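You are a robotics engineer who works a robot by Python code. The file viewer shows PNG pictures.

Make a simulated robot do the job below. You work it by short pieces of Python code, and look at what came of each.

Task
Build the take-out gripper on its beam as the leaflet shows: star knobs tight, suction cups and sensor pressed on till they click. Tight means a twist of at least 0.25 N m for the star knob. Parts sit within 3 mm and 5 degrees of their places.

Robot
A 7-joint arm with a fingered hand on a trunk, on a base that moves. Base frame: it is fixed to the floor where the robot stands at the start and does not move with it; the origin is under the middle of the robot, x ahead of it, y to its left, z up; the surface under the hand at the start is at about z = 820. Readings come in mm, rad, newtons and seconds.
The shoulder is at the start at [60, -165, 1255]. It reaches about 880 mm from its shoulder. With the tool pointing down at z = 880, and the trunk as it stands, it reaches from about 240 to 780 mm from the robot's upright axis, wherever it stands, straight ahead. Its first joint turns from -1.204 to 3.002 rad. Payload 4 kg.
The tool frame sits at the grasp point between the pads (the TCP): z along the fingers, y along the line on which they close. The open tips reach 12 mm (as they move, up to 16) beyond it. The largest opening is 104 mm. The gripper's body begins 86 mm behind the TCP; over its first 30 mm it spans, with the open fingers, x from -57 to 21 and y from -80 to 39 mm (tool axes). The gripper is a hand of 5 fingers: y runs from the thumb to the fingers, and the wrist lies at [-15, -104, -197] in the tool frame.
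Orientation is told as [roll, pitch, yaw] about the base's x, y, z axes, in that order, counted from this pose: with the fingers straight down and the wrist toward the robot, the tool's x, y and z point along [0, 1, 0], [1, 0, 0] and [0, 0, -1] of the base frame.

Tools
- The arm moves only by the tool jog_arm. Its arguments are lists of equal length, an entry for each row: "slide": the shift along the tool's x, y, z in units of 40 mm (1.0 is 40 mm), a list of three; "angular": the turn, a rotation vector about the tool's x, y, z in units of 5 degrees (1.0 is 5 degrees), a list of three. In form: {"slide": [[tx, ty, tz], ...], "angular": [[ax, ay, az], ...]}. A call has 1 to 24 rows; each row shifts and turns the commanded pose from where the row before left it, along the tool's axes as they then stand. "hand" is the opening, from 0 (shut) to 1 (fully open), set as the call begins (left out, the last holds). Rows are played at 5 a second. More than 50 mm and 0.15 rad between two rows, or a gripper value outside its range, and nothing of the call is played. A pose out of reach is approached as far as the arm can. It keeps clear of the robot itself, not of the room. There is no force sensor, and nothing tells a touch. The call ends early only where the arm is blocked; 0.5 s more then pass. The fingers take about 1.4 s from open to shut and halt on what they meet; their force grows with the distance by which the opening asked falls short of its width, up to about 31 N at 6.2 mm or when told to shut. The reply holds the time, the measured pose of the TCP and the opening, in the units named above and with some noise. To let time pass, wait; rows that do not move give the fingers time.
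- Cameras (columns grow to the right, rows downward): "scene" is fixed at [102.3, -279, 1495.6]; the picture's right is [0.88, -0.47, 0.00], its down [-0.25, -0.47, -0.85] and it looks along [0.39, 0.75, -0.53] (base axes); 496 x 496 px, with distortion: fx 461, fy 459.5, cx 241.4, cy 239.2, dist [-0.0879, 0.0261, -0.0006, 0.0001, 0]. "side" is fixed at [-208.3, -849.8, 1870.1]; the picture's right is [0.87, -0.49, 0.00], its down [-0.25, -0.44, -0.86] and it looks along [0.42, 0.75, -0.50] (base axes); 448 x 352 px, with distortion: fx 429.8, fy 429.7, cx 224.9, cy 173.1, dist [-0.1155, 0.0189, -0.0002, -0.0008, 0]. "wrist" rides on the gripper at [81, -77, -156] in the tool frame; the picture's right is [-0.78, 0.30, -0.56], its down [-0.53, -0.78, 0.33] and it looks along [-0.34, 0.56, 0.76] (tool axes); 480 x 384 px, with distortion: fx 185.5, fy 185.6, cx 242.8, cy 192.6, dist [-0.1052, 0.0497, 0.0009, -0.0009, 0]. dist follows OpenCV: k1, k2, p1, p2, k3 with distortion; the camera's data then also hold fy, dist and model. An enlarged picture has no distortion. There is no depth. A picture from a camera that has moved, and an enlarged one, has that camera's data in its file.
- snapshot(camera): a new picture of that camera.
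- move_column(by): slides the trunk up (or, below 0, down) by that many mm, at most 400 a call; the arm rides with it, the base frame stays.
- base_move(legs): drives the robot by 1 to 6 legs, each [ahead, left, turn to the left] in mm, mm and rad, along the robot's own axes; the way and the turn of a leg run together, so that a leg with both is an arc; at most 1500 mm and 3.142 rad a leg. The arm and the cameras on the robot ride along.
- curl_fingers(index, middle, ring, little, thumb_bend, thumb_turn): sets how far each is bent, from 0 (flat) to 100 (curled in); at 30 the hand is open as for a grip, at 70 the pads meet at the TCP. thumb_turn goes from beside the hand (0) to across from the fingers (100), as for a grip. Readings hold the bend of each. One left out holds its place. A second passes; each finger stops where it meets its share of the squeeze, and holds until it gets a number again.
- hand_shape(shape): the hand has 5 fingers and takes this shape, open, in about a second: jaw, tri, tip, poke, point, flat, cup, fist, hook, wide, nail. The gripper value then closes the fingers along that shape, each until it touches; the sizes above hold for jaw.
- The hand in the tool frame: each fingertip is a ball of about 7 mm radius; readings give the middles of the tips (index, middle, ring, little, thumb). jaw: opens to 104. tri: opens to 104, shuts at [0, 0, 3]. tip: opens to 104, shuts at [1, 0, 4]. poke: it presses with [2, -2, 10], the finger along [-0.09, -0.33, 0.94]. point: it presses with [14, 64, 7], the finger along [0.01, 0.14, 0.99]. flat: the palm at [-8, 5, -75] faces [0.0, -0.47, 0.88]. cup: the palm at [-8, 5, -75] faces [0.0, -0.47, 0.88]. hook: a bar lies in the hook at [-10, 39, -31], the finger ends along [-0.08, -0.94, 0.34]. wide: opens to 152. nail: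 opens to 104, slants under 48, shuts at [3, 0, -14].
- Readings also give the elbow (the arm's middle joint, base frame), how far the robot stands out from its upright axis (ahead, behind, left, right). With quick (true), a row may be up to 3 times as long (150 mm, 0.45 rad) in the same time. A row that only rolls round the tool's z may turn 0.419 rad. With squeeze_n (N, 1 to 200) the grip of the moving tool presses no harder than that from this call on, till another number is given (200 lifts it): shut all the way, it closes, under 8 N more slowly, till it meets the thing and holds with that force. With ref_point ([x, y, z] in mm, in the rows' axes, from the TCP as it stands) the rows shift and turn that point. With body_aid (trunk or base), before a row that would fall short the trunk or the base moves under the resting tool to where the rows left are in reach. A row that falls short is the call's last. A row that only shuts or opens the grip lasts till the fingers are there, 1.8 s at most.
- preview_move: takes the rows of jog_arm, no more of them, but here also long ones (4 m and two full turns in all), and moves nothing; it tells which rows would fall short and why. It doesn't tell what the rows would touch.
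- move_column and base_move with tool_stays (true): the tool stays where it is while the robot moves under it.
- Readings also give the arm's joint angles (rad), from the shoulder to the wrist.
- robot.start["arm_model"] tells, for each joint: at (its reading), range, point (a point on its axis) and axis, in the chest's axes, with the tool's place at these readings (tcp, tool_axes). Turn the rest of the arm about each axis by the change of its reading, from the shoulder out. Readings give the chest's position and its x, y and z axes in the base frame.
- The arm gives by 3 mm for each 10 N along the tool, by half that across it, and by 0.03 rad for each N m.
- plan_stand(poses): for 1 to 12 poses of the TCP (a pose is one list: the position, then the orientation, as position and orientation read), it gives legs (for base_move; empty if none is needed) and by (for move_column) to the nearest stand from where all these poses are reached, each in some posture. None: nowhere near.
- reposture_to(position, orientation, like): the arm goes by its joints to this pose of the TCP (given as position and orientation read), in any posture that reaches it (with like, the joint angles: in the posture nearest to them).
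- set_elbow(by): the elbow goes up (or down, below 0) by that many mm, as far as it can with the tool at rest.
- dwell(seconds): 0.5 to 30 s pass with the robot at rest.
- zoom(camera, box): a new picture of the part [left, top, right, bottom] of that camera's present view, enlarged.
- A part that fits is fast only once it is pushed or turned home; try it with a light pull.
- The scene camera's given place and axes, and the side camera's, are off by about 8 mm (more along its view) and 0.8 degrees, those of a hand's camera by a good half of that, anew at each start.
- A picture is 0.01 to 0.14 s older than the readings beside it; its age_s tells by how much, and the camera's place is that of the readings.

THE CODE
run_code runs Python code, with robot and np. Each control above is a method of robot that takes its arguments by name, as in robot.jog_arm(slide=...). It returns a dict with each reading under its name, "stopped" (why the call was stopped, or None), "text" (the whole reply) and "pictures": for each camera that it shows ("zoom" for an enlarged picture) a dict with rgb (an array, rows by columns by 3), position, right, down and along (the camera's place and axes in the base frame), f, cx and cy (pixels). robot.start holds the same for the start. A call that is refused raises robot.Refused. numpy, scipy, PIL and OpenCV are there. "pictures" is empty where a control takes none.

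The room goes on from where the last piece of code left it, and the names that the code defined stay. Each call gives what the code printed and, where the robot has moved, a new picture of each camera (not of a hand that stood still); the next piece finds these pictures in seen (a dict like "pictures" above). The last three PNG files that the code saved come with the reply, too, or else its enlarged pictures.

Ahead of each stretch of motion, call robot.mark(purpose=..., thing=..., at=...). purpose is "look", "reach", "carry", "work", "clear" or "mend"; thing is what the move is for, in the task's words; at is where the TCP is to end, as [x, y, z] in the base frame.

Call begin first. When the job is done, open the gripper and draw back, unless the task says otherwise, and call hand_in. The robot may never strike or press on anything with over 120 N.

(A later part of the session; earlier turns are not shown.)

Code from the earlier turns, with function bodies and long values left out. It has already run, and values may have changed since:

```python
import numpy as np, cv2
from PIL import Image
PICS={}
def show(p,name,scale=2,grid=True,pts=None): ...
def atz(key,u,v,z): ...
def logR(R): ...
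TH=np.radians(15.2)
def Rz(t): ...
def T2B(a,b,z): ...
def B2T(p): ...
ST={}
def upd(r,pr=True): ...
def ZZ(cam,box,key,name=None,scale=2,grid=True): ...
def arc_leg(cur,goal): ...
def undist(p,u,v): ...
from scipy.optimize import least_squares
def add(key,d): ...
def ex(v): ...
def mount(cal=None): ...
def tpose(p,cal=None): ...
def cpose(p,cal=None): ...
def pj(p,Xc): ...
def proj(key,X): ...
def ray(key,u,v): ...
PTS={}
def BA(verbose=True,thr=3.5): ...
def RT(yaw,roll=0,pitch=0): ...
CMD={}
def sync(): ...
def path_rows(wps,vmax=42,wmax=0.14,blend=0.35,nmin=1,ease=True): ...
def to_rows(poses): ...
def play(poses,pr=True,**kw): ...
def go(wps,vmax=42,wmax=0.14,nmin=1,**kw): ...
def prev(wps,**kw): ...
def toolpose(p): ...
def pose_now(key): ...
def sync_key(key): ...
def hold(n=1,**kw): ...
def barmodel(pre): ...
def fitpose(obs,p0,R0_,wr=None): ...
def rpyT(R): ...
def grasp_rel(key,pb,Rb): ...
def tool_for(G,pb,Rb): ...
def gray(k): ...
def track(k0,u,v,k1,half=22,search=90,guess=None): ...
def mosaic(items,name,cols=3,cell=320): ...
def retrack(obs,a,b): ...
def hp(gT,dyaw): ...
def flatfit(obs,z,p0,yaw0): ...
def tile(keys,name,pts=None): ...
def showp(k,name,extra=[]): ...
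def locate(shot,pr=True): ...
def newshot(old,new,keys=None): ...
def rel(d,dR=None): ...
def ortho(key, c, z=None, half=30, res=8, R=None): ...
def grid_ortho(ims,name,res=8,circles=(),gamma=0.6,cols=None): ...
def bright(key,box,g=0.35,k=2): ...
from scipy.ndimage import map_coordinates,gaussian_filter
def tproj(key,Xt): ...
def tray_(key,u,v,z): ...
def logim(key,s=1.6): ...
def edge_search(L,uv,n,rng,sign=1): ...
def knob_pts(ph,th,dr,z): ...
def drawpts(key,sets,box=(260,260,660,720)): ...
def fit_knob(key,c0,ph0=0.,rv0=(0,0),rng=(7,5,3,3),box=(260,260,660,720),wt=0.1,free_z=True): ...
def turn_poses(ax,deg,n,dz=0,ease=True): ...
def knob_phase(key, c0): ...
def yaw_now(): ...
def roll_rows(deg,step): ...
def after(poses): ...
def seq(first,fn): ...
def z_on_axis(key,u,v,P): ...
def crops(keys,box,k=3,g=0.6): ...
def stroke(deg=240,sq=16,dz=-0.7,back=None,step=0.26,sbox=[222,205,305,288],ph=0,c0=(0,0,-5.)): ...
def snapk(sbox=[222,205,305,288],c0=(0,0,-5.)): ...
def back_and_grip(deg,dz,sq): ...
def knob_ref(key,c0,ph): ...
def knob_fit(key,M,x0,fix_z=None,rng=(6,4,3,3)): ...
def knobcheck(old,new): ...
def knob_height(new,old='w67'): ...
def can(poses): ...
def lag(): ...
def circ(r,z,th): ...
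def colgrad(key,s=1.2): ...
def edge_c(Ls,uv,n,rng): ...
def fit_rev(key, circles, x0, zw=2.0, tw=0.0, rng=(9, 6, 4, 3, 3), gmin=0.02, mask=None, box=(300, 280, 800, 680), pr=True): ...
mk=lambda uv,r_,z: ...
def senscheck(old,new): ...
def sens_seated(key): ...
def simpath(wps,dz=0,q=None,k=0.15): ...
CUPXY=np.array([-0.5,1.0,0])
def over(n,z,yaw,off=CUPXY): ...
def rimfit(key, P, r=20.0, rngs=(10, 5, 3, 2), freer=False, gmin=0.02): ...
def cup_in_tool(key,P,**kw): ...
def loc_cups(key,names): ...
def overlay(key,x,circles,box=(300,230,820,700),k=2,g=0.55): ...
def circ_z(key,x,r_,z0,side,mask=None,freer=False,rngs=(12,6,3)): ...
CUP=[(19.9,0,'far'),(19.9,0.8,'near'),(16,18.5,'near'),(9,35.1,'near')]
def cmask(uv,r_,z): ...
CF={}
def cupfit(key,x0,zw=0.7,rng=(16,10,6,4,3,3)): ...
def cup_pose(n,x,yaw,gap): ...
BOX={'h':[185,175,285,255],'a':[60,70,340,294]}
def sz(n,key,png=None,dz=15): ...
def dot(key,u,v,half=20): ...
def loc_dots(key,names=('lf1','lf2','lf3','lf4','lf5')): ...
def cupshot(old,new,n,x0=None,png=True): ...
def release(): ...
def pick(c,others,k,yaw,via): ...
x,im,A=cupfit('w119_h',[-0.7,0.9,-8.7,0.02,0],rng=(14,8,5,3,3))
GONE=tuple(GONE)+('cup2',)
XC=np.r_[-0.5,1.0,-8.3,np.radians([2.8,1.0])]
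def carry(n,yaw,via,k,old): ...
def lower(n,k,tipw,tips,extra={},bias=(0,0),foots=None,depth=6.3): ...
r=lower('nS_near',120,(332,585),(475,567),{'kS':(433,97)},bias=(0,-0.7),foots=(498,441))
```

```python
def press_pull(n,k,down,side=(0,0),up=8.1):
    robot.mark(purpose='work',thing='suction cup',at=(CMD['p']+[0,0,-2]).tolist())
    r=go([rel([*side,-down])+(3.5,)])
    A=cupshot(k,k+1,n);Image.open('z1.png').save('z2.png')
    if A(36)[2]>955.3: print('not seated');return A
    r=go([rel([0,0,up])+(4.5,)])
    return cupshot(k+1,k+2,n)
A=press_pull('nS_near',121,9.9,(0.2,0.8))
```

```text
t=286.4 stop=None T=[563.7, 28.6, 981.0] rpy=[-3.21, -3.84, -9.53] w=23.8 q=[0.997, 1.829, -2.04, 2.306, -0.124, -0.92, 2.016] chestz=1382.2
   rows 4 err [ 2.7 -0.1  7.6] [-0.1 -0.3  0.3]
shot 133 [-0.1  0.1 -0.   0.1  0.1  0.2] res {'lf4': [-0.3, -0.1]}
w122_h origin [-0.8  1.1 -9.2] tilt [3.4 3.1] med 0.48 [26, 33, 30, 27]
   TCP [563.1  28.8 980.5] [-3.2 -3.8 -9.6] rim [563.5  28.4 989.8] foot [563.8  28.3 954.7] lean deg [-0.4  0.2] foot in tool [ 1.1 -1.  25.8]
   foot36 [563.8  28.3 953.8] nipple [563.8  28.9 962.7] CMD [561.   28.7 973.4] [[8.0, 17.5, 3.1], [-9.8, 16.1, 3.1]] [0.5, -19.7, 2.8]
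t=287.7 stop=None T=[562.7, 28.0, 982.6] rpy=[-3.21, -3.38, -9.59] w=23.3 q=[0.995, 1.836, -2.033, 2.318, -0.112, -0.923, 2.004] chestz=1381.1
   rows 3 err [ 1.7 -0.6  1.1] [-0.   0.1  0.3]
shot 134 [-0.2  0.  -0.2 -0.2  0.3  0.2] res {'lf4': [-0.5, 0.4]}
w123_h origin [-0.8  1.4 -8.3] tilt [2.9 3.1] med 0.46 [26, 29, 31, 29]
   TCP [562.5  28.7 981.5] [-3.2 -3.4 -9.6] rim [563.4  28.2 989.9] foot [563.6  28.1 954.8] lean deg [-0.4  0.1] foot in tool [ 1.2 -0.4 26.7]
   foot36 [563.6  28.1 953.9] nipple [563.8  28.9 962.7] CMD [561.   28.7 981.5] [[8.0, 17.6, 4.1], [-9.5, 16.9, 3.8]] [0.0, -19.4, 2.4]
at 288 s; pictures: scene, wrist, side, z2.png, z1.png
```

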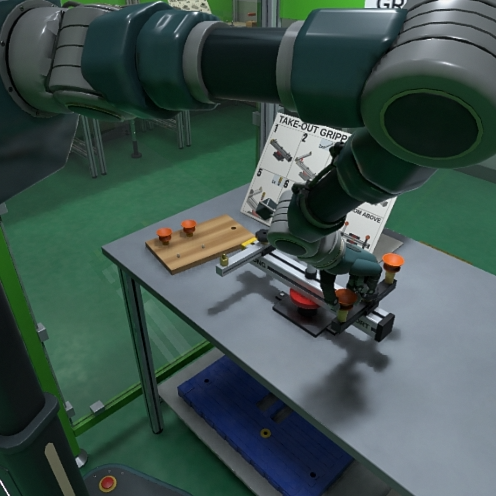

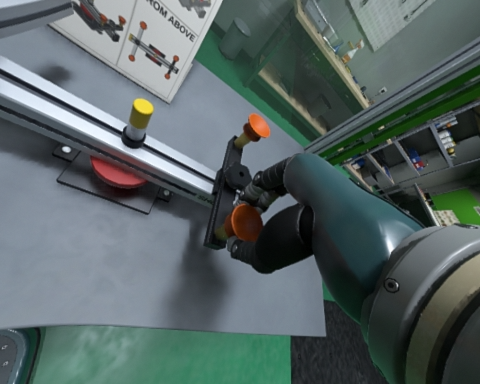

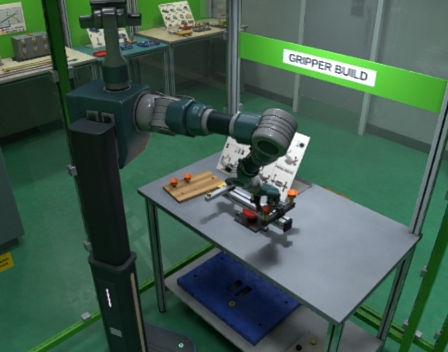

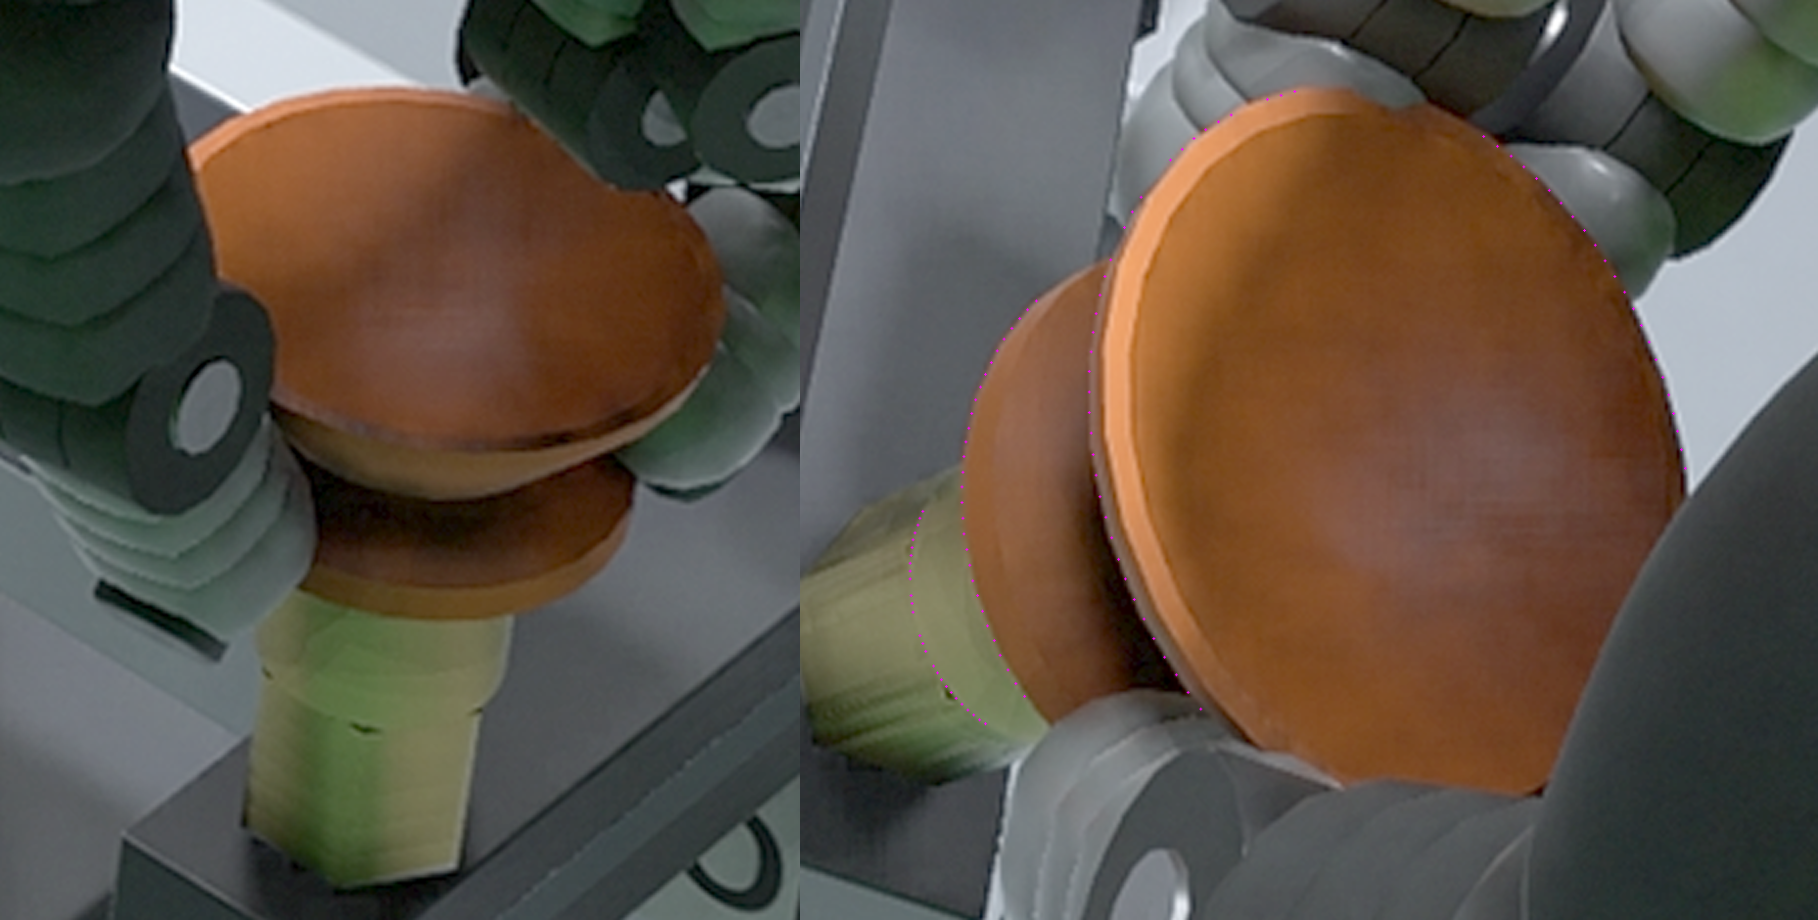

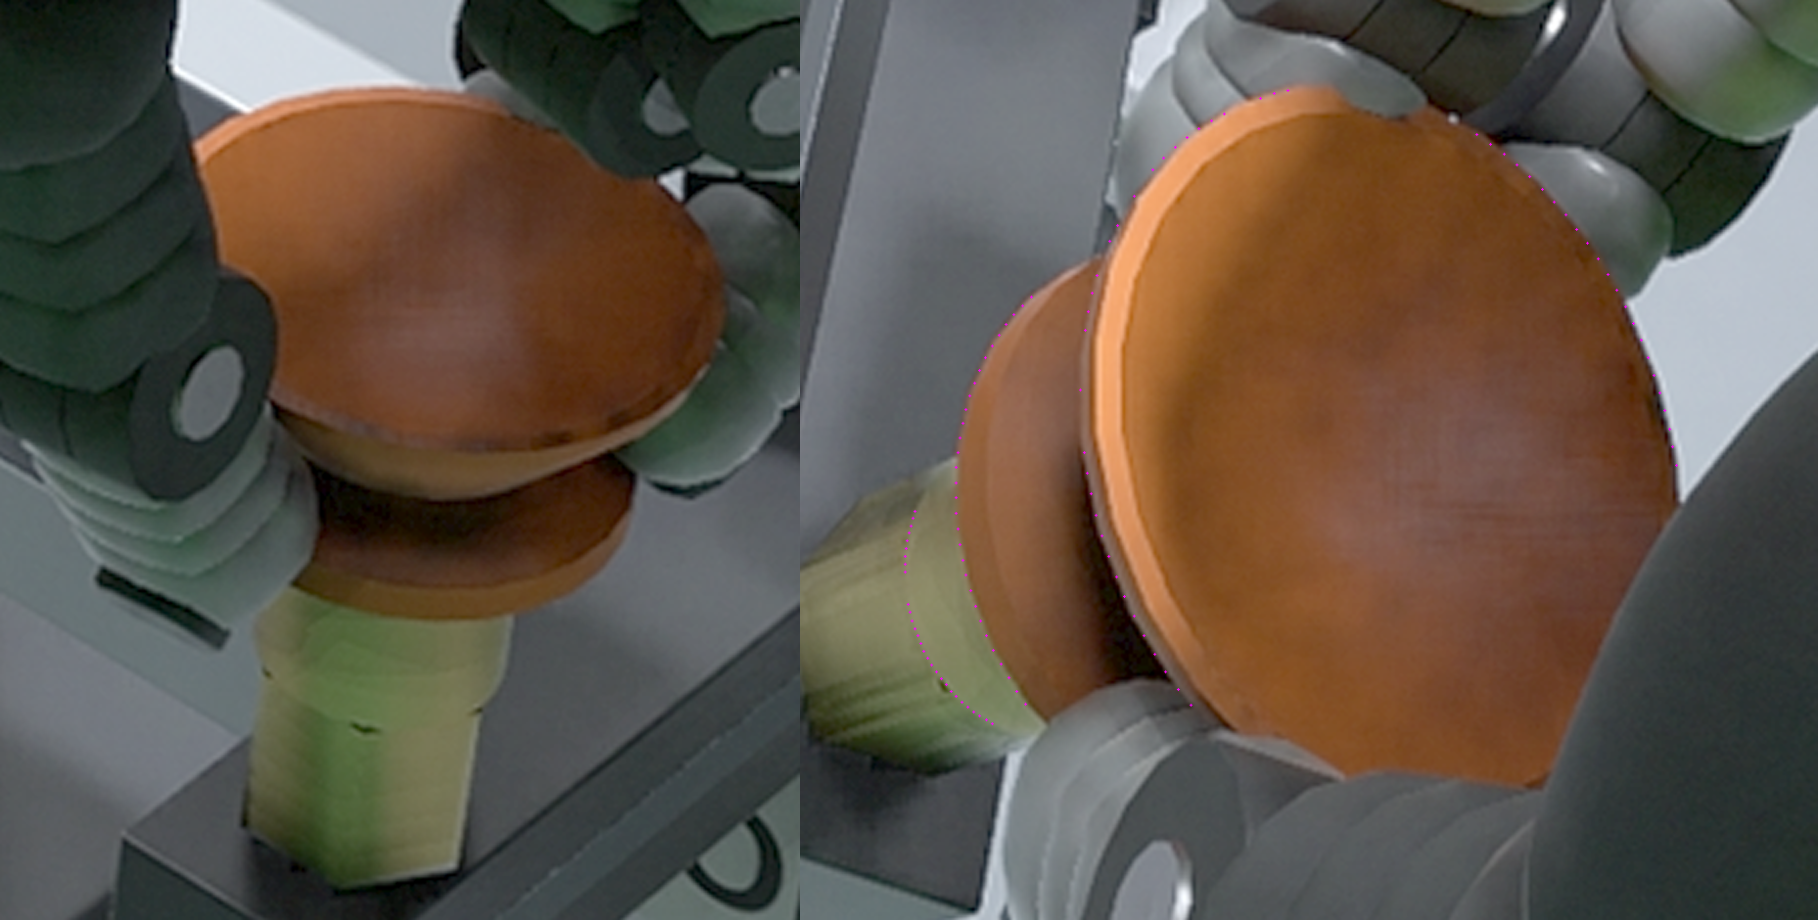

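```python
def pick(c,others,k,yaw,via):
    H=over(c,902,yaw)
    wps=[(CMD['p']+[0,0,46],CMD['R'],30)]+via+[(H[0]+[0,0,34],H[1],42),H+(24,)]
    rows=path_rows(wps);print(len(rows),[np.round(B2T(p)).tolist() for p,R in rows])
    if not can(rows): return None
    robot.mark(purpose='reach',thing='suction cup',at=over(c,862,yaw)[0].tolist())
    r=play(rows);print('elbow',B2T(np.array(r['elbow'])))
    ZZ('wrist',[185,175,285,255],f'w{k}_h');ZZ('wrist',[40,60,340,300],f'w{k}_a');loc_cups(f'w{k}_a',others+[c])
    t,X,m,n=cup_in_tool(f'w{k}_h',PTS[c],rngs=(20,10,5,3));P,R=tpose(PICS[f'w{k}_h']);print(pose_now(f'w{k}_h'),'cup in tool',t,B2T(X),m,n)
    d=R@(t-np.r_[CUPXY[:2],-8.6])
    if np.linalg.norm(d[:2])>6 or m>0.9 or n<40 or np.linalg.norm(X-PTS[c])>2.5: print('stop at hover');show(PICS[f'w{k}_h'],'z1.png');return None
    d[2]+=1.5;d+=Rz(TH)@[-0.6,0,0]
    r=go([(CMD['p']+d,CMD['R'],20)])
    ZZ('wrist',[185,175,285,255],f'w{k+1}_h');ZZ('wrist',[40,60,340,300],f'w{k+1}_a');loc_cups(f'w{k+1}_a',others+[c])
    t,X,m,n=cup_in_tool(f'w{k+1}_h',PTS[c],rngs=(20,10,5,3));print(pose_now(f'w{k+1}_h'),'cup in tool',t,B2T(X),m,n,'elbow',B2T(np.array(r['elbow'])))
    if not(np.linalg.norm(t[:2]-CUPXY[:2])<2.0 and abs(t[2]+8.4)<1.8 and m<1.0): print('stop before grip');show(PICS[f'w{k+1}_h'],'z1.png');return None
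    r=hold(1,hand=0,squeeze_n=14);print(r['fingertips'])
    ZZ('wrist',[185,175,285,255],f'w{k+2}_h');x,im,A=cupfit(f'w{k+2}_h',[-0.7,0.9,-8.7,0.02,0],rng=(14,8,5,3,3));Image.fromarray(im).save('z1.png');return r
r=release()
ZZ('wrist',BOX['h'],'w124_h');ZZ('wrist',BOX['a'],'w124_a');loc_dots('w124_a');locate(ST['n']);print(pose_now('w124_h'))
if r['gripper_width']>50:
    sync_key('w124_h')
    r=pick('cup3',['cup1'],125,37,[(T2B(606,140,1028),RT(3),46),(T2B(622,270,1025),RT(18),48),(T2B(630,400,1005),RT(30),48)])
sz('nS_near','s127','z2.png')
```

```text
t=290.0 stop=None T=[563.1, 29.0, 981.3] rpy=[-3.09, -3.32, -9.59] w=56.3 q=[0.993, 1.836, -2.035, 2.32, -0.113, -0.922, 2.004] chestz=1382.3
   rows 1 err [ 2.1  0.3 -0.2] [0.1 0.2 0.3]
shot 135 [-0.1  0.1 -0.1 -0.1  0.1  0.2] res {'lf4': [-0.3, 0.1]}
(array([562.5,  29.7, 980.5]), array([-3.1, -3.4, -9.6]))
17 [[563.0, 30.0, 995.0], [565.0, 36.0, 1019.0], [576.0, 65.0, 1027.0], [592.0, 105.0, 1028.0], [605.0, 147.0, 1028.0], [612.0, 191.0, 1027.0], [618.0, 236.0, 1026.0], [622.0, 281.0, 1023.0], [625.0, 326.0, 1016.0], [628.0, 370.0, 1009.0], [630.0, 412.0, 999.0], [631.0, 449.0, 984.0], [632.0, 485.0, 968.0], [633.0, 521.0, 952.0], [633.0, 550.0, 935.0], [634.0, 557.0, 913.0], [634.0, 557.0, 902.0]]
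t=293.9 stop=None T=[637.6, 556.3, 902.7] rpy=[-0.17, 0.29, 37.05] w=56.3 q=[1.025, 0.435, -1.684, 1.55, 0.393, -0.983, 1.323] chestz=1382.2
   rows 17 err [ 3.9 -1.   0.7] [-0.3  0.1  0.1]
elbow [ 570.6  183.5 1216.3]
shot 136 [ 0.6  0.5 -0.   0.1 -0.  -0.1] res {'cup1': [1.1, -0.6], 'cup3': [-0.8, 0.0]}
(array([638.4, 557. , 902.7]), array([-0.1,  0.2, 37. ])) cup in tool [ 2.3 -3.2 32.7] [634.4 556.9 870. ] 0.41999566171665176 80
t=295.2 stop=None T=[631.1, 555.1, 861.5] rpy=[-0.17, 0.17, 37.17] w=56.3 q=[0.958, 0.4, -1.707, 1.459, 0.318, -0.918, 1.363] chestz=1381.8
   rows 4 err [ 3.2 -1.8 -0.7] [-0.2  0.   0.2]
shot 137 [ 0.9  0.8  0.1 -0.   0.1  0.3] res {'cup1': [1.7, 0.4], 'cup3': [-1.3, -2.0]}
(array([631.3, 555.6, 861.9]), array([-0.1,  0.2, 37.1])) cup in tool [-0.7  3.6 -8.1] [634.6 557.3 870. ] 0.4840630013637249 76 elbow [ 559.3  189.5 1196.3]
stop before grip
at 295 s; pictures: scene, wrist, side, z1.png, z2.png
```

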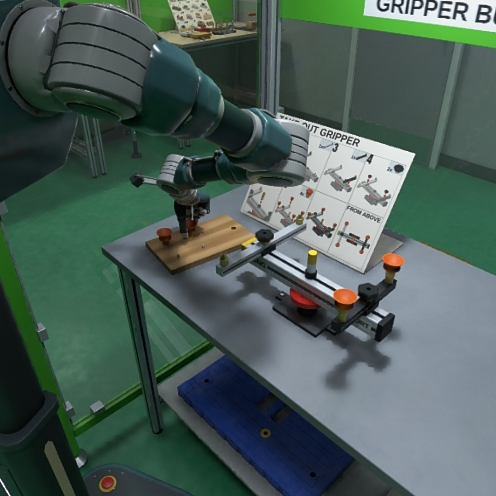

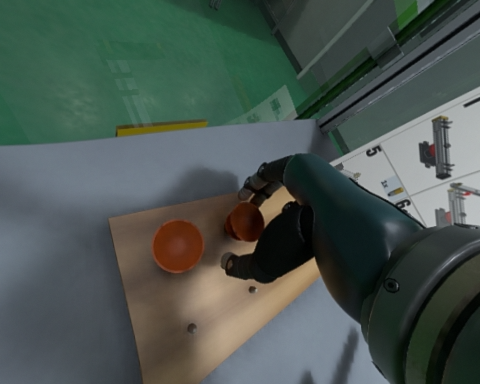

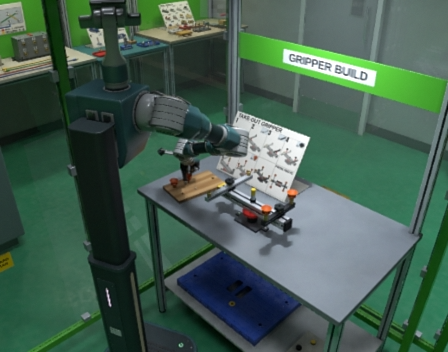

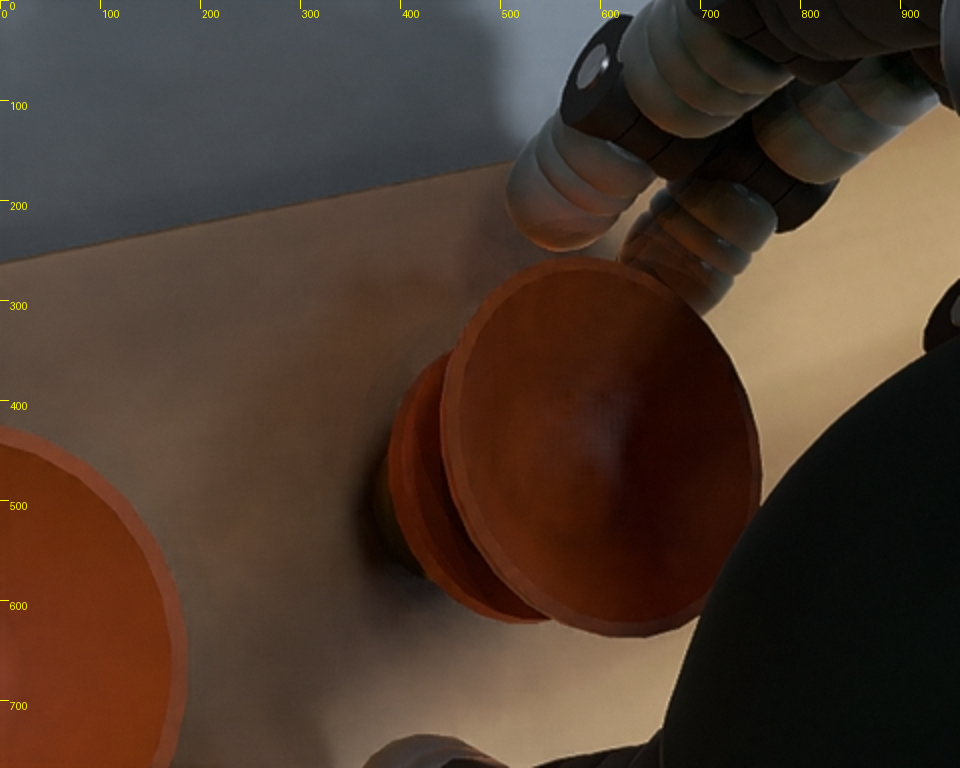

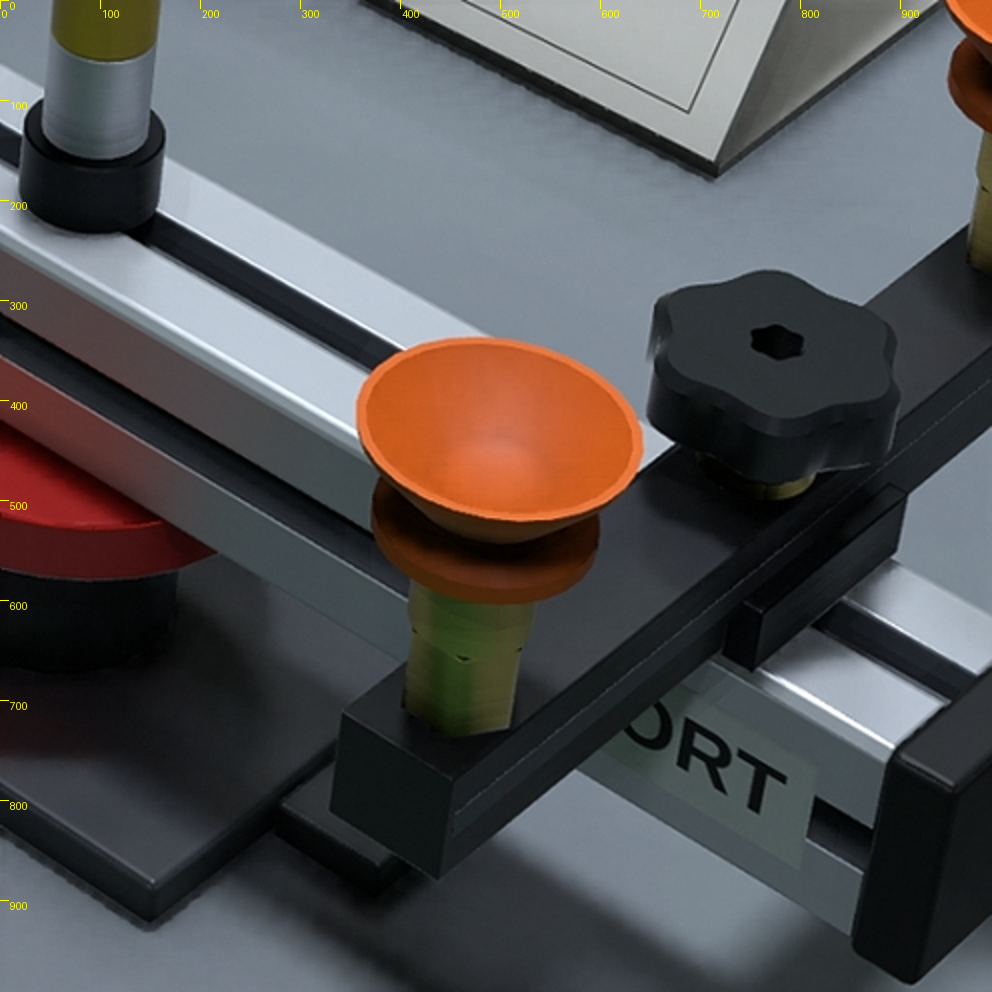

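```python
for k,o in [(114,114),(115,114),(123,123),(124,123)]:
    x,im=fit_rev(f'w{k}_h',CUP,CF[f'w{o}_h']+[0,0,1*(k!=o),0,0],mask=cmask,zw=0.05,rng=(16,10,6,4,3,3),box=(300,230,820,700))
def campose_delta(k0,k1,pts):
    # pts: 3D static points; track in both pictures and solve the tool's shift (rotation lightly held)
    obs=[]
    for sfx,X in pts:
        a,b=f'w{k0}_{sfx}',f'w{k1}_{sfx}';u,v=proj(a,X)
        if not(30<u<930 and 30<v<740): continue
        G0=cv2.cvtColor(gray(a),cv2.COLOR_RGB2GRAY);G1=cv2.cvtColor(gray(b),cv2.COLOR_RGB2GRAY)
        f=lambda G:np.clip(128+90*(np.log(gaussian_filter(G.astype(float),1)+8)-np.log(gaussian_filter(G.astype(float),14)+8)),0,255).astype(np.uint8)
        q,st,e=cv2.calcOpticalFlowPyrLK(f(G0),f(G1),np.float32([[u,v]]),None,winSize=(51,51),maxLevel=2)
        obs.append((a,X,q[0]))
    P,R=tpose(PICS[f'w{k0}_h'])
    def res(y): return np.concatenate([tproj(a,(ex(y[3:]/1000)@R).T@(X-P-y[:3]))-q for a,X,q in obs])
    s=least_squares(lambda y:np.r_[res(y),y[3:]/20],np.zeros(6),loss='soft_l1',f_scale=0.3);print(k0,k1,'shift',np.round(B2T(s.x[:3]),2),'mrad',s.x[3:],'res',np.round(np.abs(res(s.x)).max(),2),len(obs))
Ln=[('a',PTS[k]) for k in ['lf1','lf2','lf3','lf4','lf5']]
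ptsN=Ln+[('h',PTS['kS']),('a',PTS['nS_far']+[0,0,27]),('a',T2B(638.4,158.8,977)),('a',T2B(638.4,158.8,931)),('h',T2B(549,39,937.5)),('h',PTS['nS_near']+[0,0,-22]),('h',T2B(622,45,922))]
for a,b in [(120,121),(121,122),(122,123),(123,124)]: campose_delta(a,b,ptsN)
ptsF=Ln+[('a',PTS['kS']),('h',T2B(729,39,937.5)),('h',PTS['nS_far']+[0,0,-22]),('a',T2B(658,45,922)),('a',T2B(828,177,819))]
for a,b in [(112,113),(113,114),(114,115)]: campose_delta(a,b,ptsF)
Image.fromarray(crops(['w121_h','w123_h','w124_h'],(200,230,800,720),k=1)).save('z1.png')
```

```text
w114_h origin [-0.7  0.7 -8.3] tilt [2.4 1.6] med 0.49 [26, 34, 31, 26]
w115_h origin [-1.   0.5 -6.8] tilt [2.3 1.6] med 0.49 [29, 32, 32, 24]
w123_h origin [-0.8  1.4 -8.3] tilt [2.9 3.1] med 0.46 [26, 28, 31, 29]
w124_h origin [-1.   2.6 -7.9] tilt [2.9 3.1] med 0.48 [28, 28, 30, 27]
120 121 shift [ 7.7  7.3 19. ] mrad [ -7.9 134.4 -57.5] res 66.8 8
121 122 shift [ 0.6  0.7 -4.3] mrad [ 1.9 -7.9  1.5] res 6.1 6
122 123 shift [-0.5  0.2  1. ] mrad [-2.1  8.2 -0.8] res 0.7 6
123 124 shift [-1.1  0.4  0.3] mrad [0.5 1.1 0.6] res 0.71 6
112 113 shift [ 0.7 -0.4 -3.1] mrad [ 2.7 -2.8 -2.7] res 5.46 8
113 114 shift [-0.3 -0.1  1.3] mrad [-1.8  8.9 -1.1] res 4.34 8
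114 115 shift [-0.   0.5  1.7] mrad [-0.8 -0.7  1.8] res 4.0 8
at 295 s; pictures: z1.png
```

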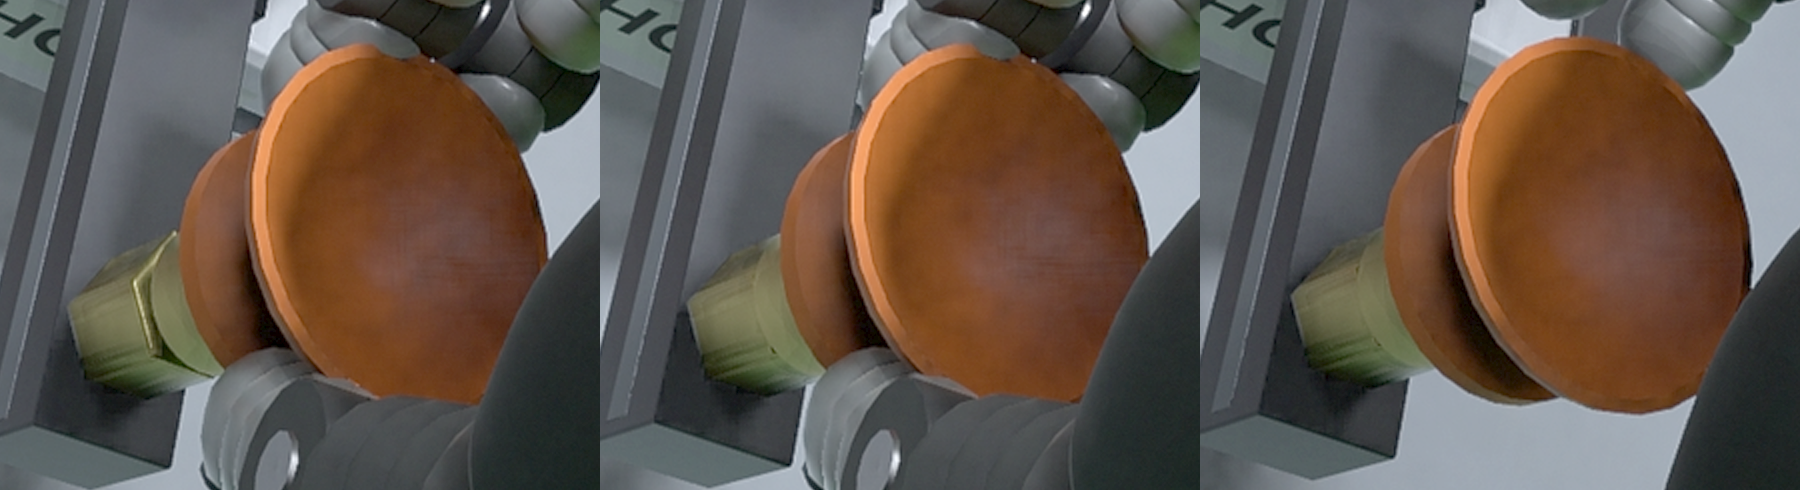

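```python
P,R=tpose(PICS['w126_h']);d=R@np.array([-0.1,1.5,0.3])
p=(CMD['p']+d,CMD['R'])
r=play([p],hand=0,squeeze_n=14);r=hold(1,hand=0,squeeze_n=14);print(r['fingertips'])
ZZ('wrist',[185,175,285,255],'w127_h');x,im,A=cupfit('w127_h',[-0.7,0.9,-8.7,0.02,0],rng=(14,8,5,3,3));Image.fromarray(im).save('z1.png')
```

```text
t=296.5 stop=None T=[631.7, 556.0, 863.5] rpy=[-0.11, 0.06, 37.0] w=28.1 q=[0.96, 0.4, -1.705, 1.456, 0.319, -0.916, 1.36] chestz=1381.8
   rows 1 err [ 2.5 -1.7  1.6] [-0.1 -0.  -0. ]
t=297.2 stop=None T=[631.6, 556.3, 863.8] rpy=[-0.11, 0.06, 37.0] w=25.6 q=[0.96, 0.4, -1.705, 1.456, 0.318, -0.916, 1.361] chestz=1381.8
   rows 1 err [ 2.4 -1.5  1.9] [-0.1 -0.  -0. ]
[[7.5, 17.7, 4.3], [-9.0, 16.8, 3.7], [-24.5, -7.0, -58.7], [-34.3, -8.2, -66.4], [0.1, -20.5, 1.7]]
w127_h origin [-0.6  0.8 -8.9] tilt [2.  1.2] med 0.49 [26, 31, 28, 27]
   TCP [631.5 555.9 862.3] [-0.1  0.1 37. ] rim [632.5 556.  871.2] foot [631.1 555.7 836.1] lean deg [2.3 0.4] foot in tool [ 0.2 -0.4 26.2]
at 297 s; pictures: scene, wrist, side, z1.png
```

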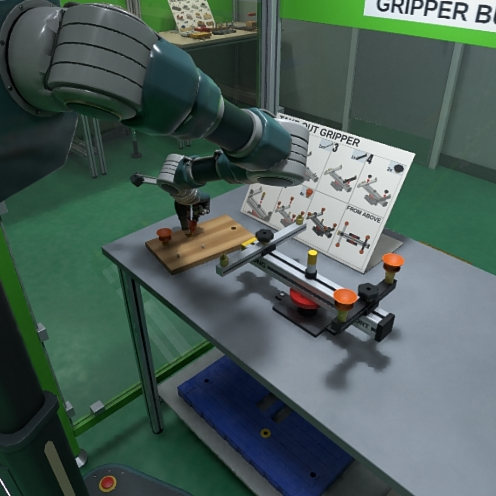

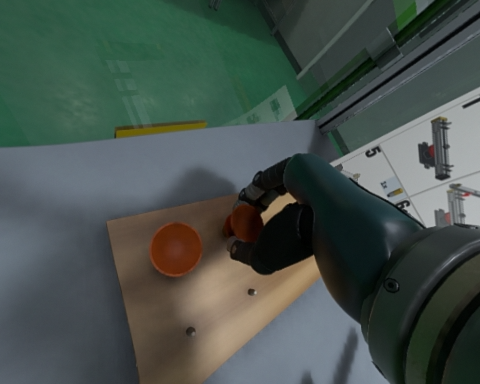

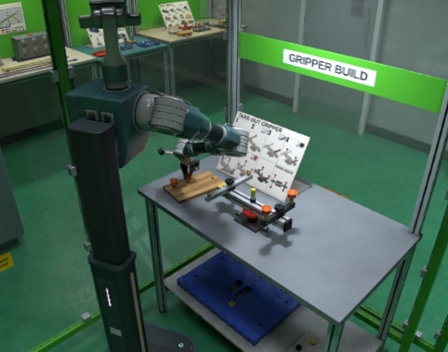

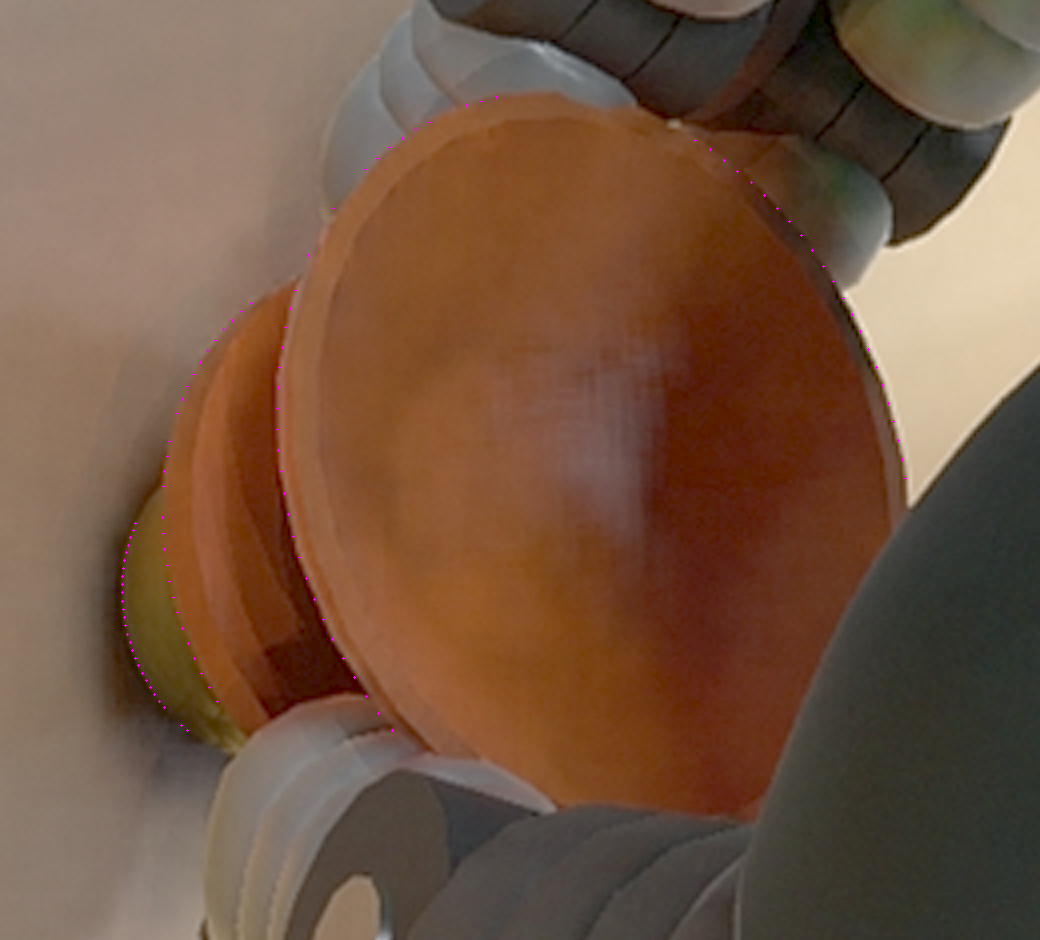

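```python
GONE=tuple(GONE)+('cup3',)
XC=np.r_[-0.8,1.0,-8.3,np.radians([2.9,2.2])]
A=carry('nL_far',15,[(T2B(700,410,1010),RT(24),44)],128,127)
```

```text
12 [[632.0, 556.0, 869.0], [632.0, 556.0, 886.0], [634.0, 551.0, 914.0], [645.0, 527.0, 939.0], [661.0, 493.0, 960.0], [677.0, 459.0, 981.0], [693.0, 424.0, 1001.0], [711.0, 390.0, 1012.0], [729.0, 355.0, 1017.0], [747.0, 322.0, 1021.0], [755.0, 297.0, 1017.0], [753.0, 290.0, 1010.0]]
t=300.0 stop=None T=[753.7, 289.4, 1010.9] rpy=[-2.18, -2.92, 15.05] w=24.2 q=[1.134, 1.133, -1.597, 1.908, 0.513, -0.99, 1.326] chestz=1382.7
   rows 12 err [ 0.6 -0.8  0.7] [ 0. -0. -0.]
[ 531.6  -25.6 1314.2] [[9.6, 17.0, 3.2], [-9.0, 16.8, 3.7], [-24.4, -4.2, -65.6], [-36.9, -6.1, -70.7], [0.1, -20.5, 1.7]]
shot 140 [0. 0. 0. 0. 0. 0.] res {}
w128_h origin [-0.7  0.6 -8.3] tilt [2.9 2.2] med 0.51 [26, 33, 31, 28]
   TCP [ 753.   289.8 1010.8] [-2.2 -2.9 15. ] rim [ 753.3  289.5 1019.1] foot [753.3 289.5 984. ] lean deg [0. 0.] foot in tool [ 0.6 -1.2 26.8]
tip px [328.6 566.1] [490.2 572.7] foot px [496.8 480.4]
at 300 s; pictures: scene, wrist, side, z1.png, z2.png, z3.png
```

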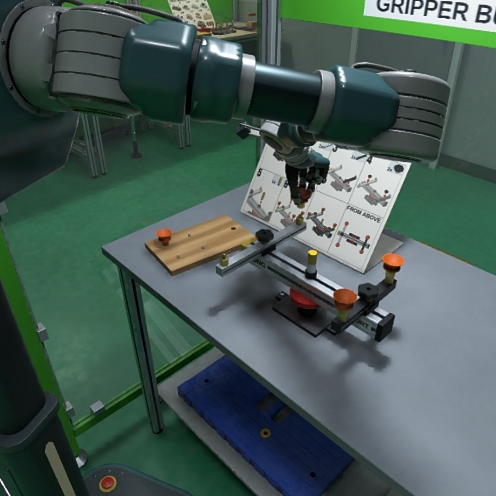

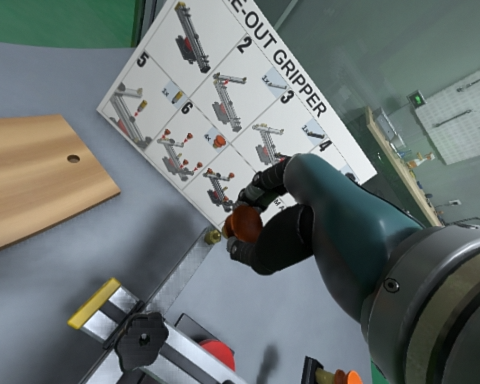

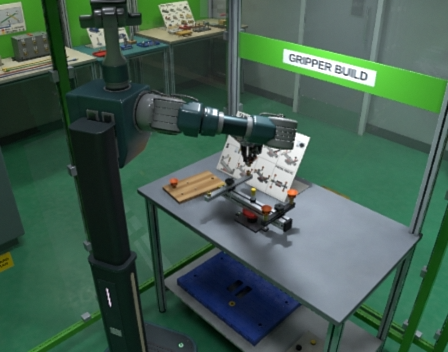

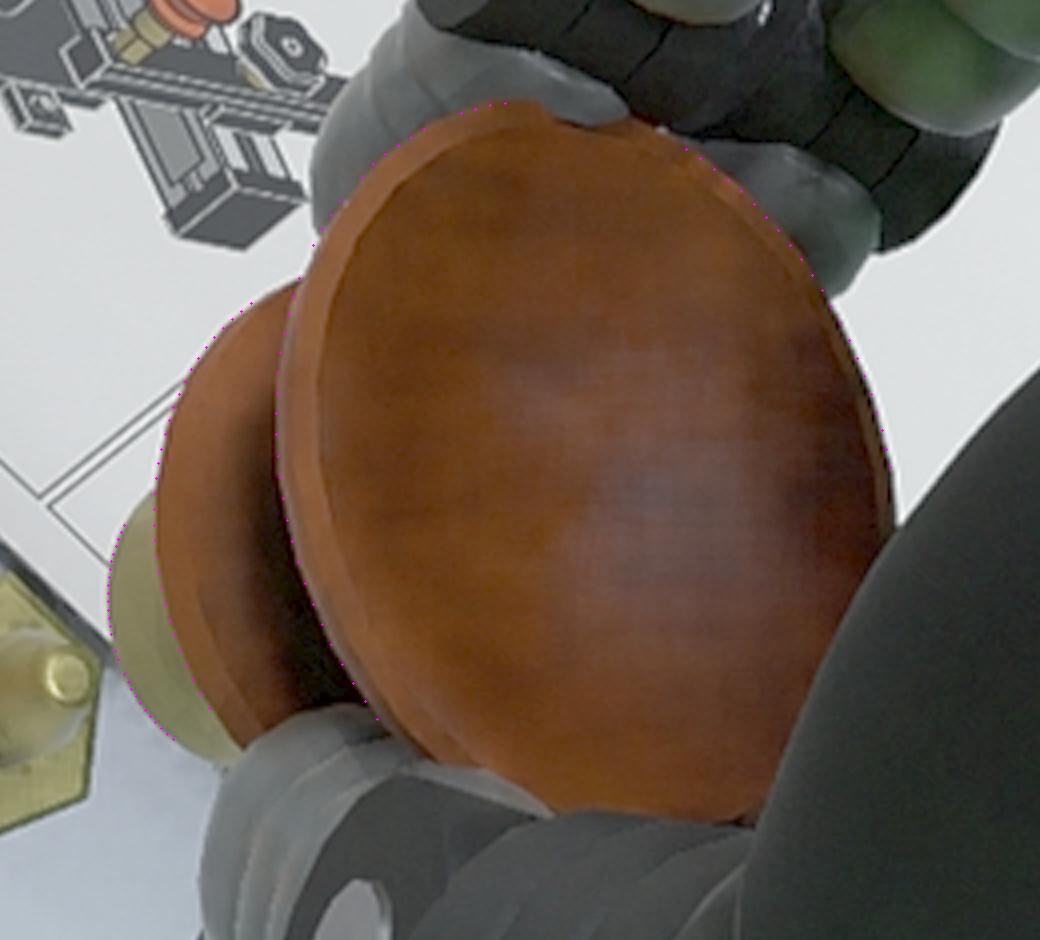

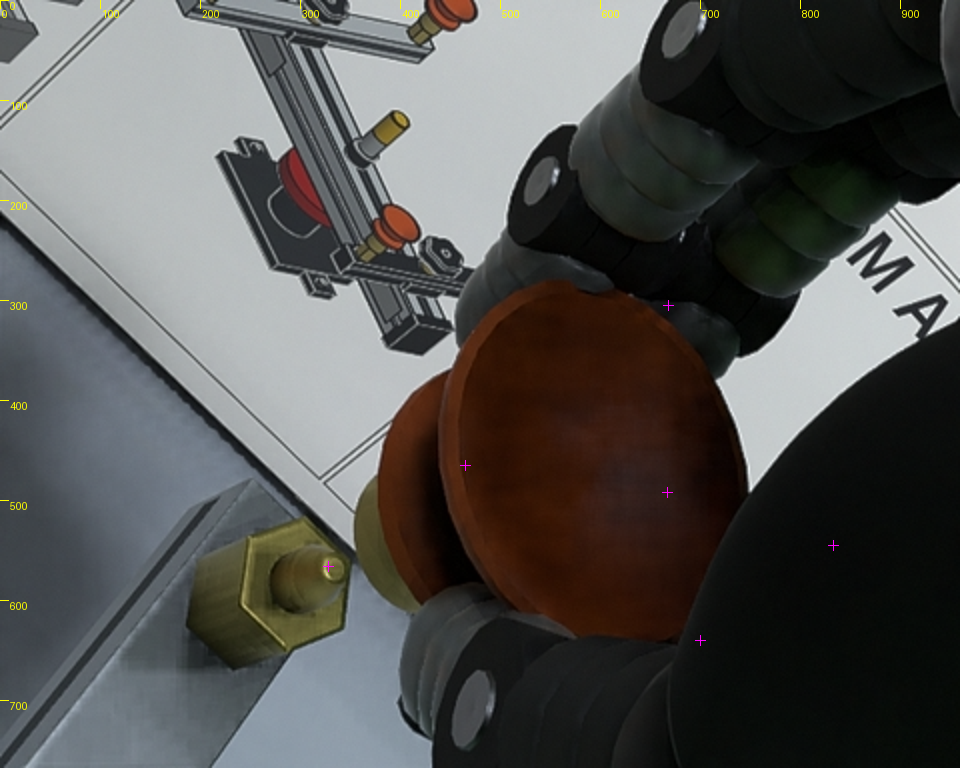

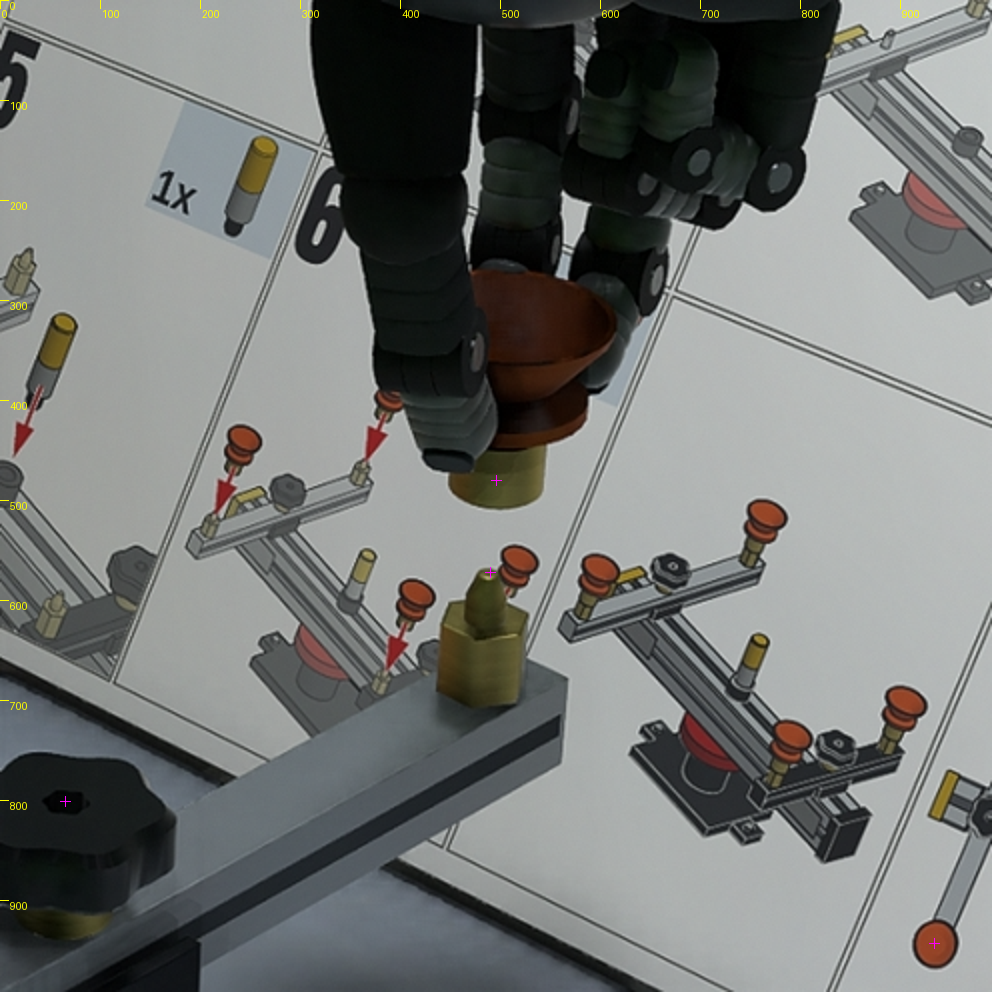

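```python
r=lower('nL_far',128,(334,568),(487,573),bias=(0,0),foots=(496,483),depth=6.5)
A=cupshot(128,129,'nL_far')
```

```text
shot 140 [-0.8  0.5 -0.5  0.1  0.2  0. ] res {'nL_far': [-0.6, 0.0]}
w128_h origin [-0.7  0.6 -8.3] tilt [2.9 2.2] med 0.5 [26, 32, 31, 28]
   TCP [ 752.4  290.5 1010.3] [-2.2 -2.9 15. ] rim [ 752.6  290.2 1018.6] foot [752.6 290.2 983.5] lean deg [ 0. -0.] foot in tool [ 0.7 -1.2 26.7]
tip scene [753.1 290.1 962.7] tip wrist [753.2 290.1 962.7] foot [752.6 290.2 982.6] foot scene [753.  289.4 982.6]
shift [  0.6  -0.1 -19.9] turn [-0. -0. -0.]
t=301.5 stop=None T=[752.2, 290.5, 982.9] rpy=[-2.12, -2.75, 14.99] w=24.4 q=[1.082, 1.105, -1.602, 1.866, 0.45, -0.958, 1.367] chestz=1382.7
   rows 5 err [-1.5  0.5 -0.9] [ 0.1  0.2 -0.1]
shot 141 [0. 0. 0. 0. 0. 0.] res {}
w129_h origin [-1.   0.7 -8.5] tilt [2.9 2. ] med 0.53 [25, 33, 31, 18]
   TCP [751.4 290.4 982.5] [-2.2 -2.8 15. ] rim [751.8 289.8 991. ] foot [751.8 289.6 955.9] lean deg [0.1 0.2] foot in tool [ 0.2 -1.1 26.6]
   foot36 [751.8 289.6 955. ] nipple [753.1 290.1 962.7] CMD [753.7 290.1 983.8] [[9.6, 17.0, 3.2], [-9.0, 16.8, 3.7]] [-1.1, -20.0, 1.6]
at 301 s; pictures: scene, wrist, side, z1.png
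```

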